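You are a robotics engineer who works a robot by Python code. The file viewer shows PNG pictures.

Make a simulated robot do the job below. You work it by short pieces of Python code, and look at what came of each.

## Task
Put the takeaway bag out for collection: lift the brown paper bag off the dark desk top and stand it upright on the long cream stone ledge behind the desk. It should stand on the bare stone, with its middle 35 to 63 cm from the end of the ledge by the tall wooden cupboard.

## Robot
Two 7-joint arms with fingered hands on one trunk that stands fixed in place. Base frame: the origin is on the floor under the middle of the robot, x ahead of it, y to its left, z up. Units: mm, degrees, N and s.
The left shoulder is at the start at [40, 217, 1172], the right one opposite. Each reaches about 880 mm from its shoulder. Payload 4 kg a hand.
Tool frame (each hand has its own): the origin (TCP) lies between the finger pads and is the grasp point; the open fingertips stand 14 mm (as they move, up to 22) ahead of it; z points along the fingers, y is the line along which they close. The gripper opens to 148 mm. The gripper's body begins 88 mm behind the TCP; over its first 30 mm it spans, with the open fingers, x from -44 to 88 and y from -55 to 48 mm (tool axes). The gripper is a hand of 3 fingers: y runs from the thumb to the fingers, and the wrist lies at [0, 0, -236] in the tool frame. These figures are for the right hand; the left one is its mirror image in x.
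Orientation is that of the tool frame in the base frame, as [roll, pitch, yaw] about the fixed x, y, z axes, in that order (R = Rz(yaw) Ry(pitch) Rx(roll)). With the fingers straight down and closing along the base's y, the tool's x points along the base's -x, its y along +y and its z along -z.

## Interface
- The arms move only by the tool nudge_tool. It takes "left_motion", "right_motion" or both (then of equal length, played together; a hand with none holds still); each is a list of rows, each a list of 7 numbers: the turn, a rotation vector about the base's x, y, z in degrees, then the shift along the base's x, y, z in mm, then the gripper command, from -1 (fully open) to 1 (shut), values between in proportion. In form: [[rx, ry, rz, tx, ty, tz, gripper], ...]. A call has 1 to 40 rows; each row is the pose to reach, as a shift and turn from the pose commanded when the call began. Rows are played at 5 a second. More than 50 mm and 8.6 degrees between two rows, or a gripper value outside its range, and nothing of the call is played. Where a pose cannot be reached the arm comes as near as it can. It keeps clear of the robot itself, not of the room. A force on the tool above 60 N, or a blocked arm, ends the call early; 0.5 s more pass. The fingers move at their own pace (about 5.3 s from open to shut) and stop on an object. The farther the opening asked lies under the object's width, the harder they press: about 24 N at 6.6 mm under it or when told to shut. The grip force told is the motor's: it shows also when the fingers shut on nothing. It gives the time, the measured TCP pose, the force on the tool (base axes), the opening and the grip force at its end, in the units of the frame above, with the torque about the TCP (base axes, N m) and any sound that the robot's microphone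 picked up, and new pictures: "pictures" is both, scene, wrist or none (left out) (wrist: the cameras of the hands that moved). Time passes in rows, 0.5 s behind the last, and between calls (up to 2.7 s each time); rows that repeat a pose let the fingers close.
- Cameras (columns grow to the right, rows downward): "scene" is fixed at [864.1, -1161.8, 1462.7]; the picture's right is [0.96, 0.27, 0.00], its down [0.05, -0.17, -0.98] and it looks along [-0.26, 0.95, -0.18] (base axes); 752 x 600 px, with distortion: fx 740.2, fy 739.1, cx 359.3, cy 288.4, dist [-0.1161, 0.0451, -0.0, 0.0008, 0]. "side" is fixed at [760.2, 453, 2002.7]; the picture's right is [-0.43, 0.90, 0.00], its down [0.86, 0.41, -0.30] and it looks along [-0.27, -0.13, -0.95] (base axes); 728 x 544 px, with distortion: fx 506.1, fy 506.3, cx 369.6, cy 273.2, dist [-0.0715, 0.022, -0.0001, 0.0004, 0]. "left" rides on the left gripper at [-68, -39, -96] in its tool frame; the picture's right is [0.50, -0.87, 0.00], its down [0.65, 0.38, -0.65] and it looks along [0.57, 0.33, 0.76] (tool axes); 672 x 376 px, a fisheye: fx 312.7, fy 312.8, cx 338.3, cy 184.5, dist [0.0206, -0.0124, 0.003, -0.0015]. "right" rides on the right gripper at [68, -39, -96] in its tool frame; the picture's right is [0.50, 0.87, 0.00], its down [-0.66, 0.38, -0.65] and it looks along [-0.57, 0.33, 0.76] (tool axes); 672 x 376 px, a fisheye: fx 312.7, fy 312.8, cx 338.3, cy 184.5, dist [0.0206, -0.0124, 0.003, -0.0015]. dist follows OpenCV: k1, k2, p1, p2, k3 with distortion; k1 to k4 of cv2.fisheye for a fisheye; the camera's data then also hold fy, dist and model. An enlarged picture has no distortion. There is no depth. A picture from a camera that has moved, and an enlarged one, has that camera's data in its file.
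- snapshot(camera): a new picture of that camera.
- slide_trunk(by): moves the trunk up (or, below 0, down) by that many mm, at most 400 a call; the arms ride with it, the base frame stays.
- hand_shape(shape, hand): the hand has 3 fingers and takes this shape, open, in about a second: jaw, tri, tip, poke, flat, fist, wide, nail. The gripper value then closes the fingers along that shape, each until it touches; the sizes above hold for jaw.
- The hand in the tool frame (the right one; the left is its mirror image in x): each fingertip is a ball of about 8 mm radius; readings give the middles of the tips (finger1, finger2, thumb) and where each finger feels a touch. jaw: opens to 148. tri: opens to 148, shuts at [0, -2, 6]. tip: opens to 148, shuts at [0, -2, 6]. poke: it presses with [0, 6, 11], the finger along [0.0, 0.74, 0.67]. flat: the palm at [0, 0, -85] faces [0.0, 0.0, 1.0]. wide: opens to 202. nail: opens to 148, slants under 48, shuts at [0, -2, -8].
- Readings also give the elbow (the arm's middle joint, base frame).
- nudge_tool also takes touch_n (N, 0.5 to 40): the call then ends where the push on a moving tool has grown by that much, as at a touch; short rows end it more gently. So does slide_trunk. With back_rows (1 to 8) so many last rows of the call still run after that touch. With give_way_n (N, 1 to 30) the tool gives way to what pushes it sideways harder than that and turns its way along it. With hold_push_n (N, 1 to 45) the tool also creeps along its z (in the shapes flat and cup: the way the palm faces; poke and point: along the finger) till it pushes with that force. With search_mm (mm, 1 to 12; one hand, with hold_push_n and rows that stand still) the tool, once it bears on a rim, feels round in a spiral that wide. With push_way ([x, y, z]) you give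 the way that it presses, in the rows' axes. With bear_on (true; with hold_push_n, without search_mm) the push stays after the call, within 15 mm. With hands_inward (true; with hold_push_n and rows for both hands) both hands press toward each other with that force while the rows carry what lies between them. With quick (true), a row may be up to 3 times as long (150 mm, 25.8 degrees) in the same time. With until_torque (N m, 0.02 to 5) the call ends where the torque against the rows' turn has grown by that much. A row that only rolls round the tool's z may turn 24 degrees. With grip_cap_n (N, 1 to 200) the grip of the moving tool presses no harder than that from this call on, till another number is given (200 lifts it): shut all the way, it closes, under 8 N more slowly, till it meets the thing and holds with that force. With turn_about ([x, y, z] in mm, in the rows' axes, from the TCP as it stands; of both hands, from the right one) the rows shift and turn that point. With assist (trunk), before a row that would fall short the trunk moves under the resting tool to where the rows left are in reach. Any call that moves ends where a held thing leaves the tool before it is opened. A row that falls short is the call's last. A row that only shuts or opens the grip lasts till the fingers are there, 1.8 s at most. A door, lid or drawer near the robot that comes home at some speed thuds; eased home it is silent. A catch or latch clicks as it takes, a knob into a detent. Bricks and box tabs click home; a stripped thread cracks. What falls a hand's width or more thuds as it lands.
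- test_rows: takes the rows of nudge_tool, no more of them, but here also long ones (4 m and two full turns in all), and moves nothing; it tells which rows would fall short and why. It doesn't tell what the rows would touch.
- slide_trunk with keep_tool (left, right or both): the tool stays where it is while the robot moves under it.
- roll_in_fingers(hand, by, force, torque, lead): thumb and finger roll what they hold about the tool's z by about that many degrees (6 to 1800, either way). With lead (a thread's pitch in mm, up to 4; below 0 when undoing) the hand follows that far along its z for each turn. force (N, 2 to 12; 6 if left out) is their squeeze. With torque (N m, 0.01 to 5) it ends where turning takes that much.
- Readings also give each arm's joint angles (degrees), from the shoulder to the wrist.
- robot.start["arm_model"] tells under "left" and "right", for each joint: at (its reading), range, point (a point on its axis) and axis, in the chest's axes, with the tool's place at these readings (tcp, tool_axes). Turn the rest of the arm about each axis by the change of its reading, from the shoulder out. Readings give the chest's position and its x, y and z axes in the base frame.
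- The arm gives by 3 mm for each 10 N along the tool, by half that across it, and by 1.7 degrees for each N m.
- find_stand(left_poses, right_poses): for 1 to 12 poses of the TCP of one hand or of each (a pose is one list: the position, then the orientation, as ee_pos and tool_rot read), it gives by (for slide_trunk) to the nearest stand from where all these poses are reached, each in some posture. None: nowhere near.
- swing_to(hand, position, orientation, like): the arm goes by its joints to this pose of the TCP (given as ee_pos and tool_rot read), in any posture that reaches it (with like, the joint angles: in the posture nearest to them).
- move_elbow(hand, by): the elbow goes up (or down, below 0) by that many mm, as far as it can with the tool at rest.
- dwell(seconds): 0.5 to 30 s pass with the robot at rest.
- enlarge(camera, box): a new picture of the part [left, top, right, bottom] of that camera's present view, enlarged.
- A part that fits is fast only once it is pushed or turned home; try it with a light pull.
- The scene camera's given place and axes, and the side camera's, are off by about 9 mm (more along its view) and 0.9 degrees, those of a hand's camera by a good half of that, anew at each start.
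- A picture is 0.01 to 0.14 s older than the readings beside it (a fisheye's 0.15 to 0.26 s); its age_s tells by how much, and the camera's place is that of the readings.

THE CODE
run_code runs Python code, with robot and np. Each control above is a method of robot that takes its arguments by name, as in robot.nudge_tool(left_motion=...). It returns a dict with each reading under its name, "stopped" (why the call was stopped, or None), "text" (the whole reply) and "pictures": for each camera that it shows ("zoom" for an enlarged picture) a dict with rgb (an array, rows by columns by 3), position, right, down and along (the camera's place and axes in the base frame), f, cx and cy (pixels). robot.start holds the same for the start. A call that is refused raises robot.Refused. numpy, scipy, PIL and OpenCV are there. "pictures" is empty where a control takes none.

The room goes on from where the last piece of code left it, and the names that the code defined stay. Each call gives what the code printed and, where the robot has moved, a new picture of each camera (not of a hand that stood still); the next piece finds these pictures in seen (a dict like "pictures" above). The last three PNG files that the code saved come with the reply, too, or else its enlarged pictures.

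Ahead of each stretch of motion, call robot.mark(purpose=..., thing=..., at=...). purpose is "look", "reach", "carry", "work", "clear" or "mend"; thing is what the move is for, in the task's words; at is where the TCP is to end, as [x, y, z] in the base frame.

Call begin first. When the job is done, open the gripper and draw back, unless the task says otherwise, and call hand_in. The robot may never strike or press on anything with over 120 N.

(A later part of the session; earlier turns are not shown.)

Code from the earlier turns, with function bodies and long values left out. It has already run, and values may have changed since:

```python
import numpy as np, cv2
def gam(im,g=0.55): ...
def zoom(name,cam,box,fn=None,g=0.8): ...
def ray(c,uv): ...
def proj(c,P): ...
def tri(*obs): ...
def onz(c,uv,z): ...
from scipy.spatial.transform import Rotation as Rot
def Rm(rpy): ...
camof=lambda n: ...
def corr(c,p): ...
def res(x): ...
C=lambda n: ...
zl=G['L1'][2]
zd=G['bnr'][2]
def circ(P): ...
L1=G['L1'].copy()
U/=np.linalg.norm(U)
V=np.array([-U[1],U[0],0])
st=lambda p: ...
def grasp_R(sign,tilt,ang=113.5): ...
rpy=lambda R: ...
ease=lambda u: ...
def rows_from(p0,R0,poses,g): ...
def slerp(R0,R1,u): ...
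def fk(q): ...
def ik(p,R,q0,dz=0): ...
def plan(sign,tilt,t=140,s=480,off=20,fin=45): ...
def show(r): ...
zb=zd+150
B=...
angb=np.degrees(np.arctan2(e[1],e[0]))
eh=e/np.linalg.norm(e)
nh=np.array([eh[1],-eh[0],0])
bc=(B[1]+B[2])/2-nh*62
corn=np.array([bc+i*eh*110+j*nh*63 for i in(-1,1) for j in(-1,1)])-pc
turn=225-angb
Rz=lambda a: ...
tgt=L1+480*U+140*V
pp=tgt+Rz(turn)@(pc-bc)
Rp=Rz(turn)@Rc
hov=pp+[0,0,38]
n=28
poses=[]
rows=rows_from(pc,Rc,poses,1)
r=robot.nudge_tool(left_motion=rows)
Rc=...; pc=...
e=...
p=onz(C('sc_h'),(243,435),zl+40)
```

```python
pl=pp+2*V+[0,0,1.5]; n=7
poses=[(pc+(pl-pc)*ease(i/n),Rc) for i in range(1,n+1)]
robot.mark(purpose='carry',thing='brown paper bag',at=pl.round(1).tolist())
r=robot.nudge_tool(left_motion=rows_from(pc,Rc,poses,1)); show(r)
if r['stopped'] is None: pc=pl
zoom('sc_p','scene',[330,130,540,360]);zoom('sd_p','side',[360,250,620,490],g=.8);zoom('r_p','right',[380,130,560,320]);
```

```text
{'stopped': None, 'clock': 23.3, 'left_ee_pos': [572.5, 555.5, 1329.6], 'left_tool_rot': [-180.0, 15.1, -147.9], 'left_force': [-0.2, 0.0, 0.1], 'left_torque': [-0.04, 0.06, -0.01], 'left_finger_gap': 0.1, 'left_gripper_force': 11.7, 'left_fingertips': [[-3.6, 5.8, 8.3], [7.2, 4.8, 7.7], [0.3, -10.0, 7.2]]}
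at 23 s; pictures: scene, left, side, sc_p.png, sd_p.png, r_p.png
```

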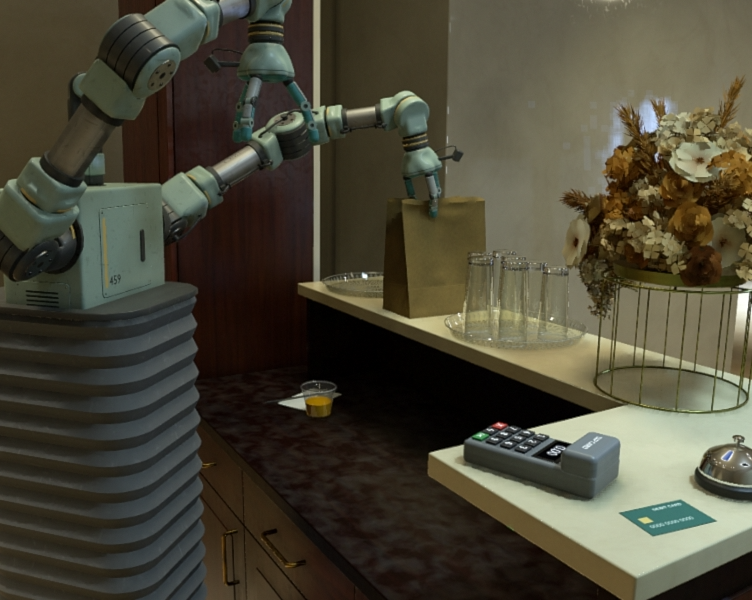

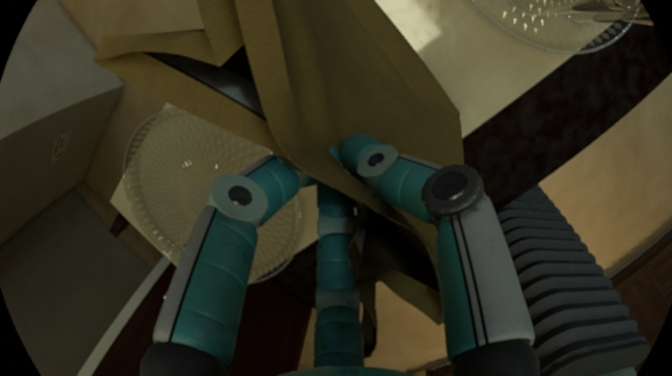

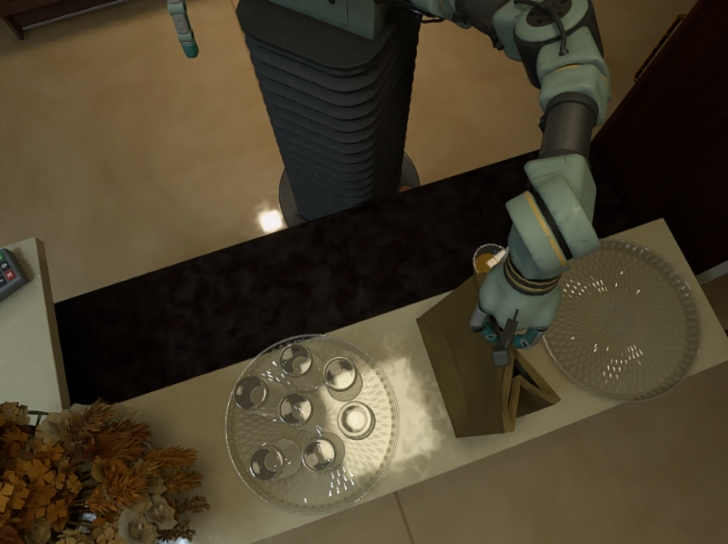

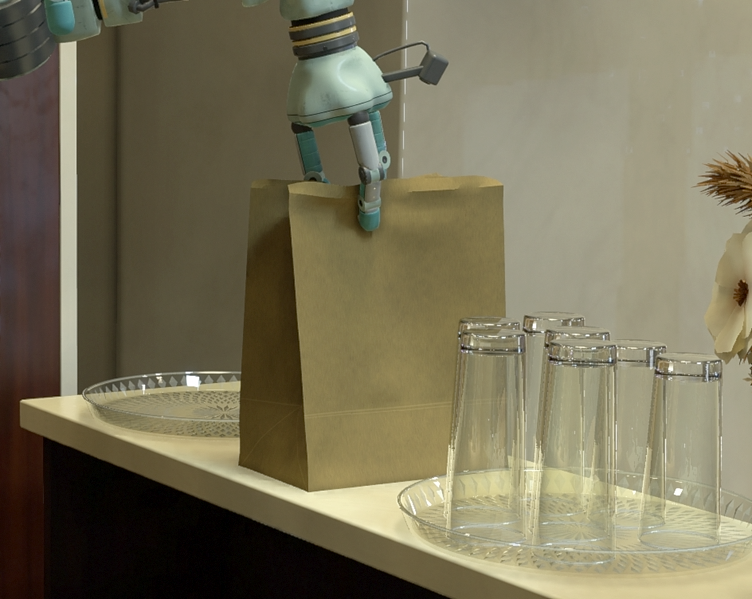

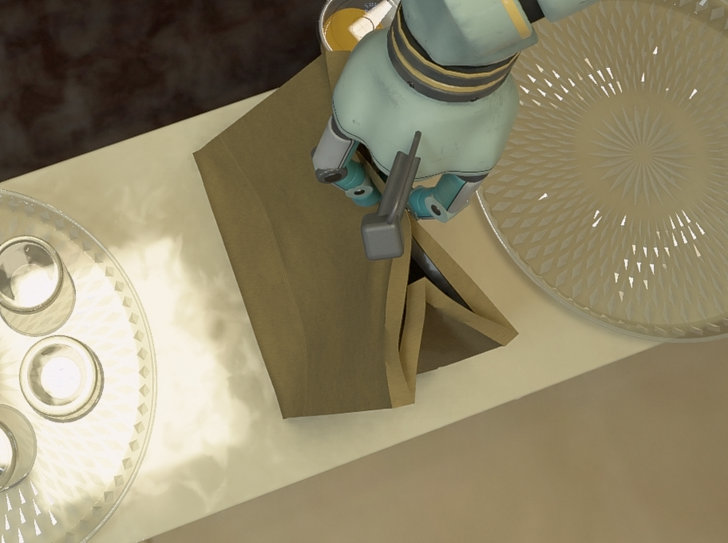

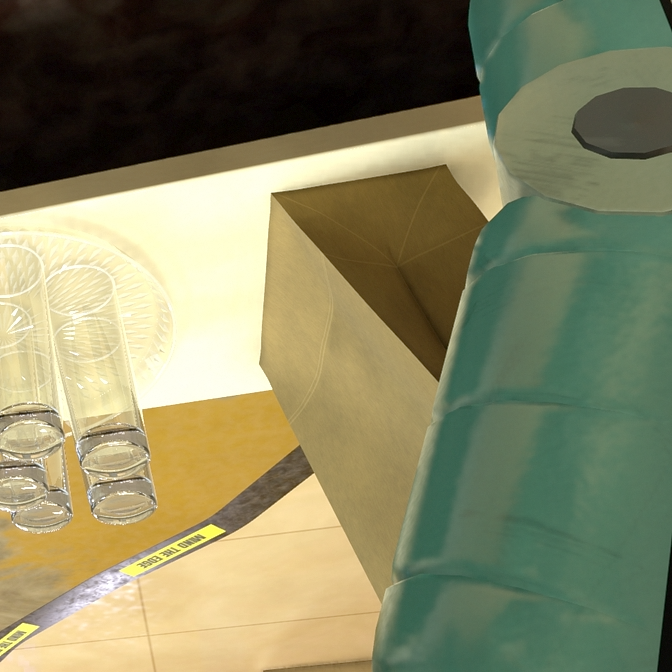

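```python
po=pc+Rc[:,1]*14+[0,0,3]; Ro=Rz(7)@Rc; n=16
poses=[(pc,Rc)]+[(pc+(po-pc)*i/n,slerp(Rc,Ro,i/n)) for i in range(1,n+1)]
robot.mark(purpose='clear',thing='brown paper bag',at=po.round(1).tolist())
r=robot.nudge_tool(left_motion=rows_from(pc,Rc,poses,-1)); show(r); print([l for l in r['text'].split('\n') if 'touch' in l or 'sound' in l])
if r['stopped'] is None: pc,Rc=po,Ro
zoom('sc_o','scene',[330,130,540,360]);zoom('sd_o','side',[360,250,620,490],g=.8);
```

```text
{'stopped': None, 'clock': 28.0, 'left_ee_pos': [566.1, 567.8, 1332.0], 'left_tool_rot': [-179.9, 14.9, -140.9], 'left_force': [-0.5, 0.2, 0.4], 'left_torque': [-0.01, -0.02, 0.03], 'left_finger_gap': 146.8, 'left_gripper_force': 0.1, 'left_fingertips': [[-70.2, 40.5, 6.0], [70.4, 41.1, 6.2], [0.0, -81.4, 5.7]]}
[]
at 28 s; pictures: scene, left, side, sc_o.png, sd_o.png
```

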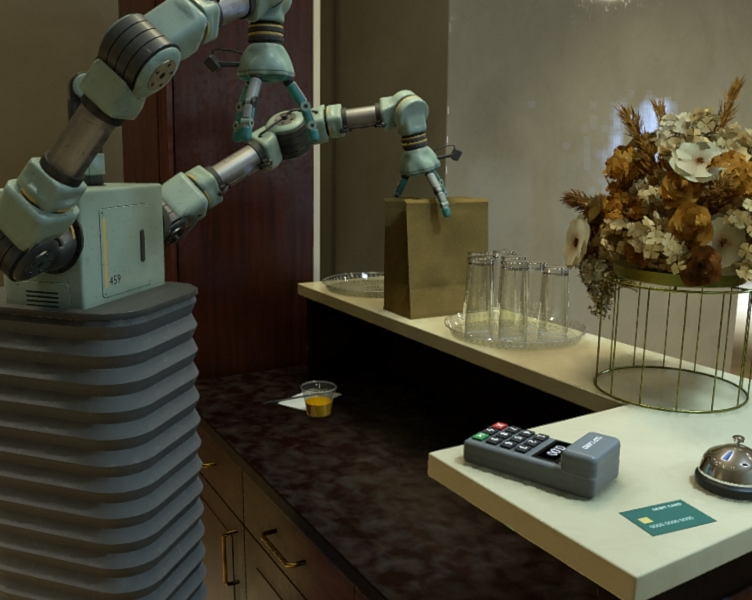

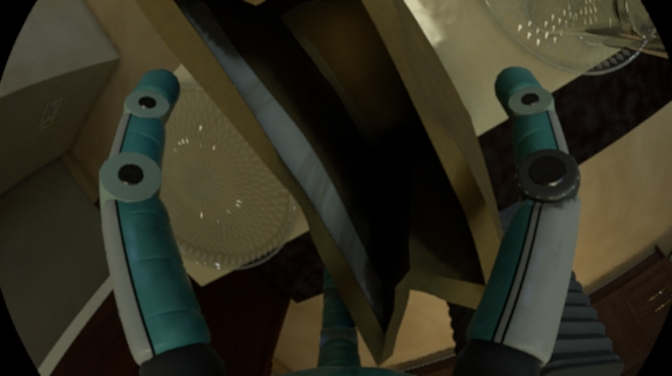

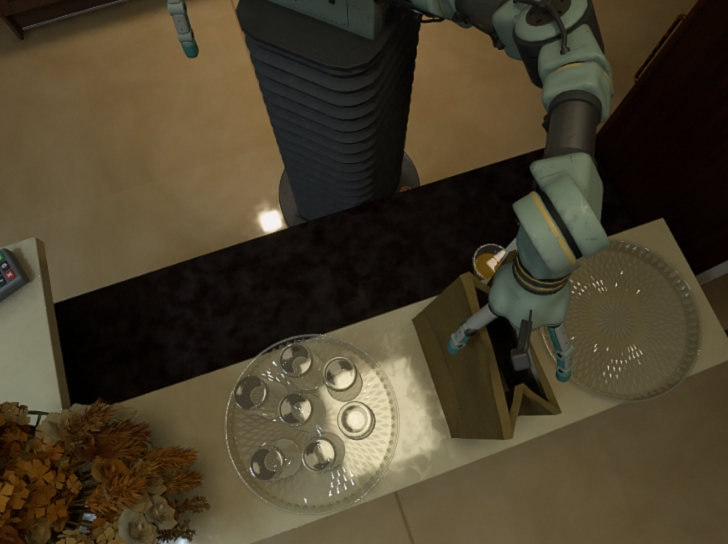

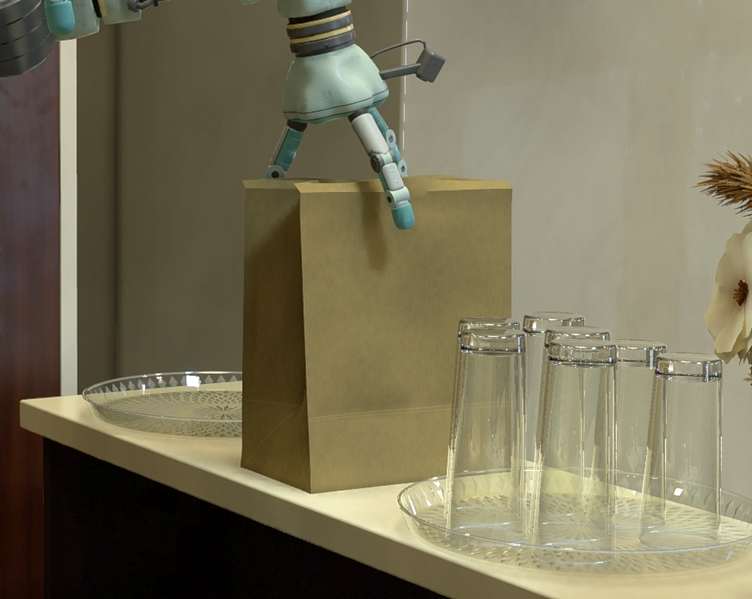

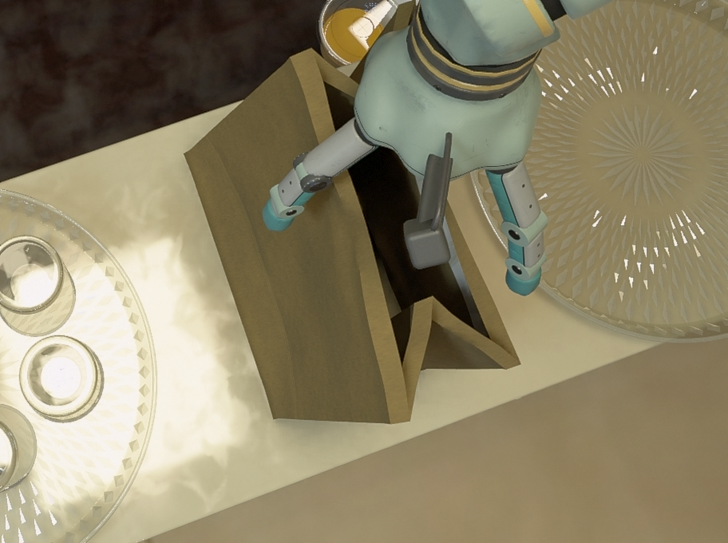

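```python
n=14
back=-(Rz(2)@V)
poses=[(pc+np.array([0,0,88])*ease(i/n/.6)+back*(22*ease(i/n/.6)+190*ease((i/n-.3)/.7)),Rc) for i in range(1,n+1)]
rows=rows_from(pc,Rc,poses,-1)
t=robot.test_rows(left_motion=rows)['text']; print(t)
if t.startswith('every row'):
    robot.mark(purpose='clear',thing='brown paper bag',at=poses[-1][0].round(1).tolist())
    r=robot.nudge_tool(left_motion=rows); show(r); print(r['left_elbow'],st(r['left_elbow']))
    pc=poses[-1][0]
    zoom('sc_e','scene',[330,130,540,360]);zoom('sd_e','side',[360,250,620,490],g=.8);zoom('r_e','right',[380,130,560,320]);
```

```text
every row is in reach
left fingertips at the last pose, as now bent (base frame): [[449.0, 489.0, 1433.0], [343.0, 402.0, 1396.0], [474.0, 351.0, 1414.0]]
{'stopped': None, 'clock': 32.1, 'left_ee_pos': [419.5, 413.1, 1420.9], 'left_tool_rot': [-180.0, 14.8, -140.9], 'left_force': [0.5, -0.1, 1.0], 'left_torque': [0.02, 0.01, -0.01], 'left_finger_gap': 146.8, 'left_gripper_force': 0.1, 'left_fingertips': [[-70.2, 40.5, 6.0], [70.4, 41.1, 6.2], [0.0, -81.4, 5.7]]}
[114.6, 467.9, 1574.0] (np.float64(210.4), np.float64(-258.2))
at 32 s; pictures: scene, left, side, sc_e.png, sd_e.png, r_e.png
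```

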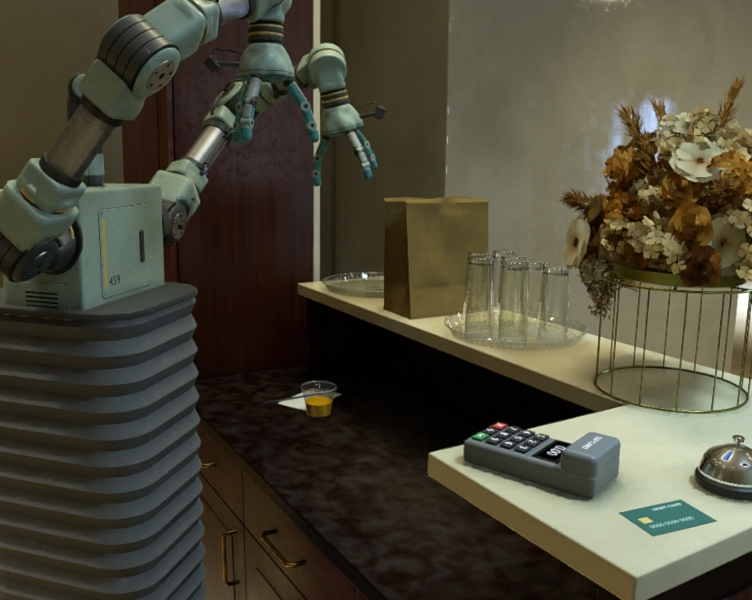

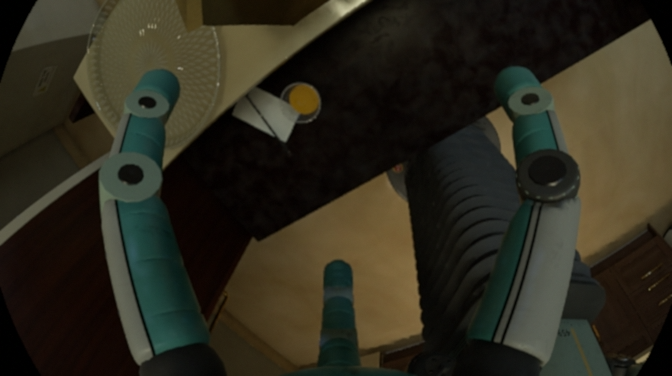

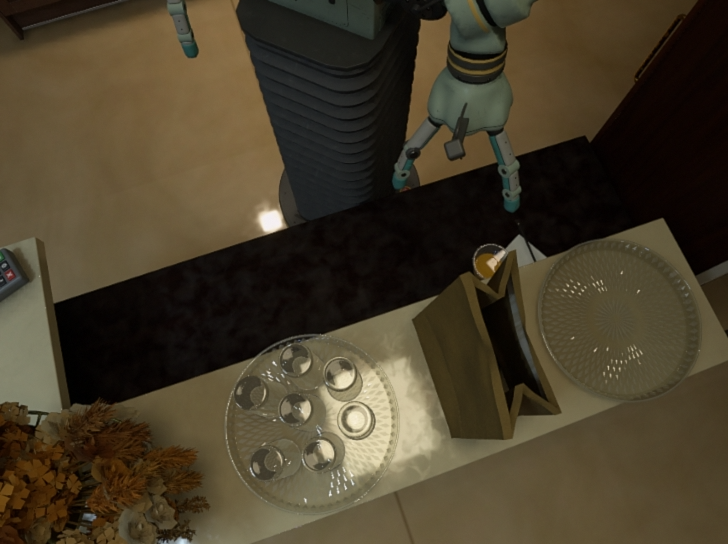

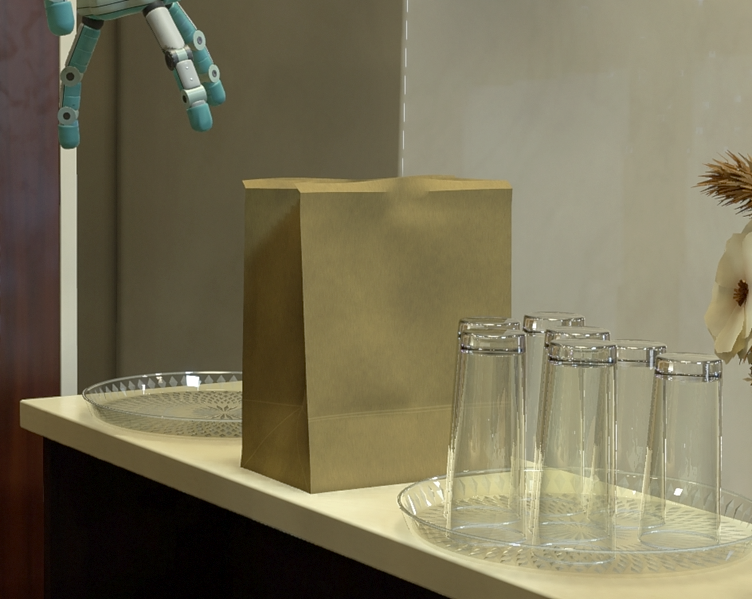

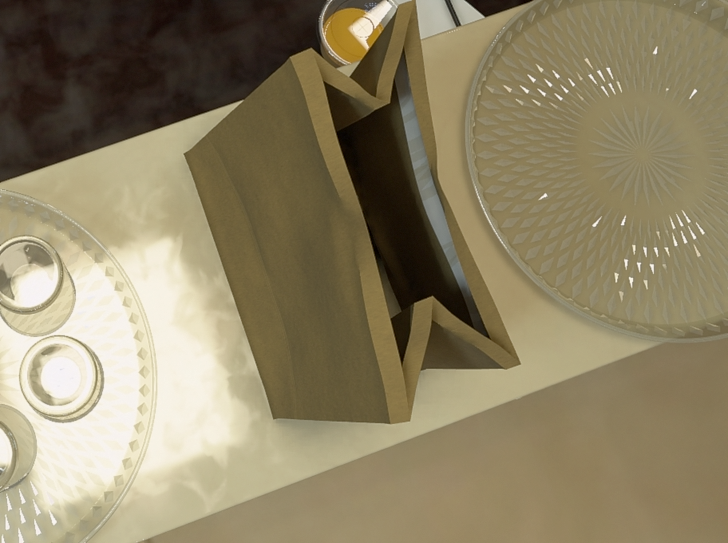

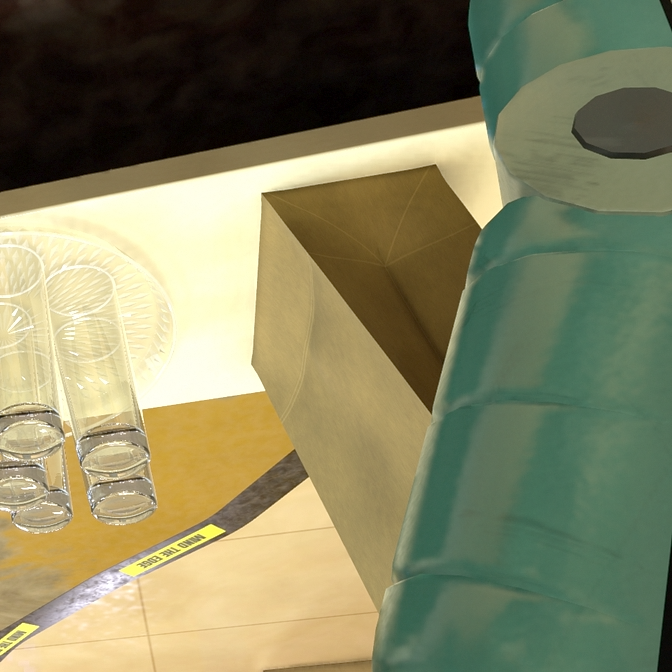

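```python
c1=onz(C('sd_e'),(184,154),zl);c2=onz(C('sd_e'),(274,418),zl);c3=onz(C('r_e'),(436,165),zl)
print(st(c1),st(c2),st(c3),'middle',st((c2+c3)/2),tri((C('sd_e'),(184,154)),(C('sc_e'),(311,493))))
```

```text
(np.float64(544.8), np.float64(27.4)) (np.float64(551.6), np.float64(244.9)) (np.float64(419.1), np.float64(35.8)) middle (np.float64(485.4), np.float64(140.4)) (array([ 553. ,  433.2, 1091.1]), [0.3, 0.3])
at 32 s; pictures: none, as the robot has not moved
```

Request:
hand_in()

```text
Handed in.
```

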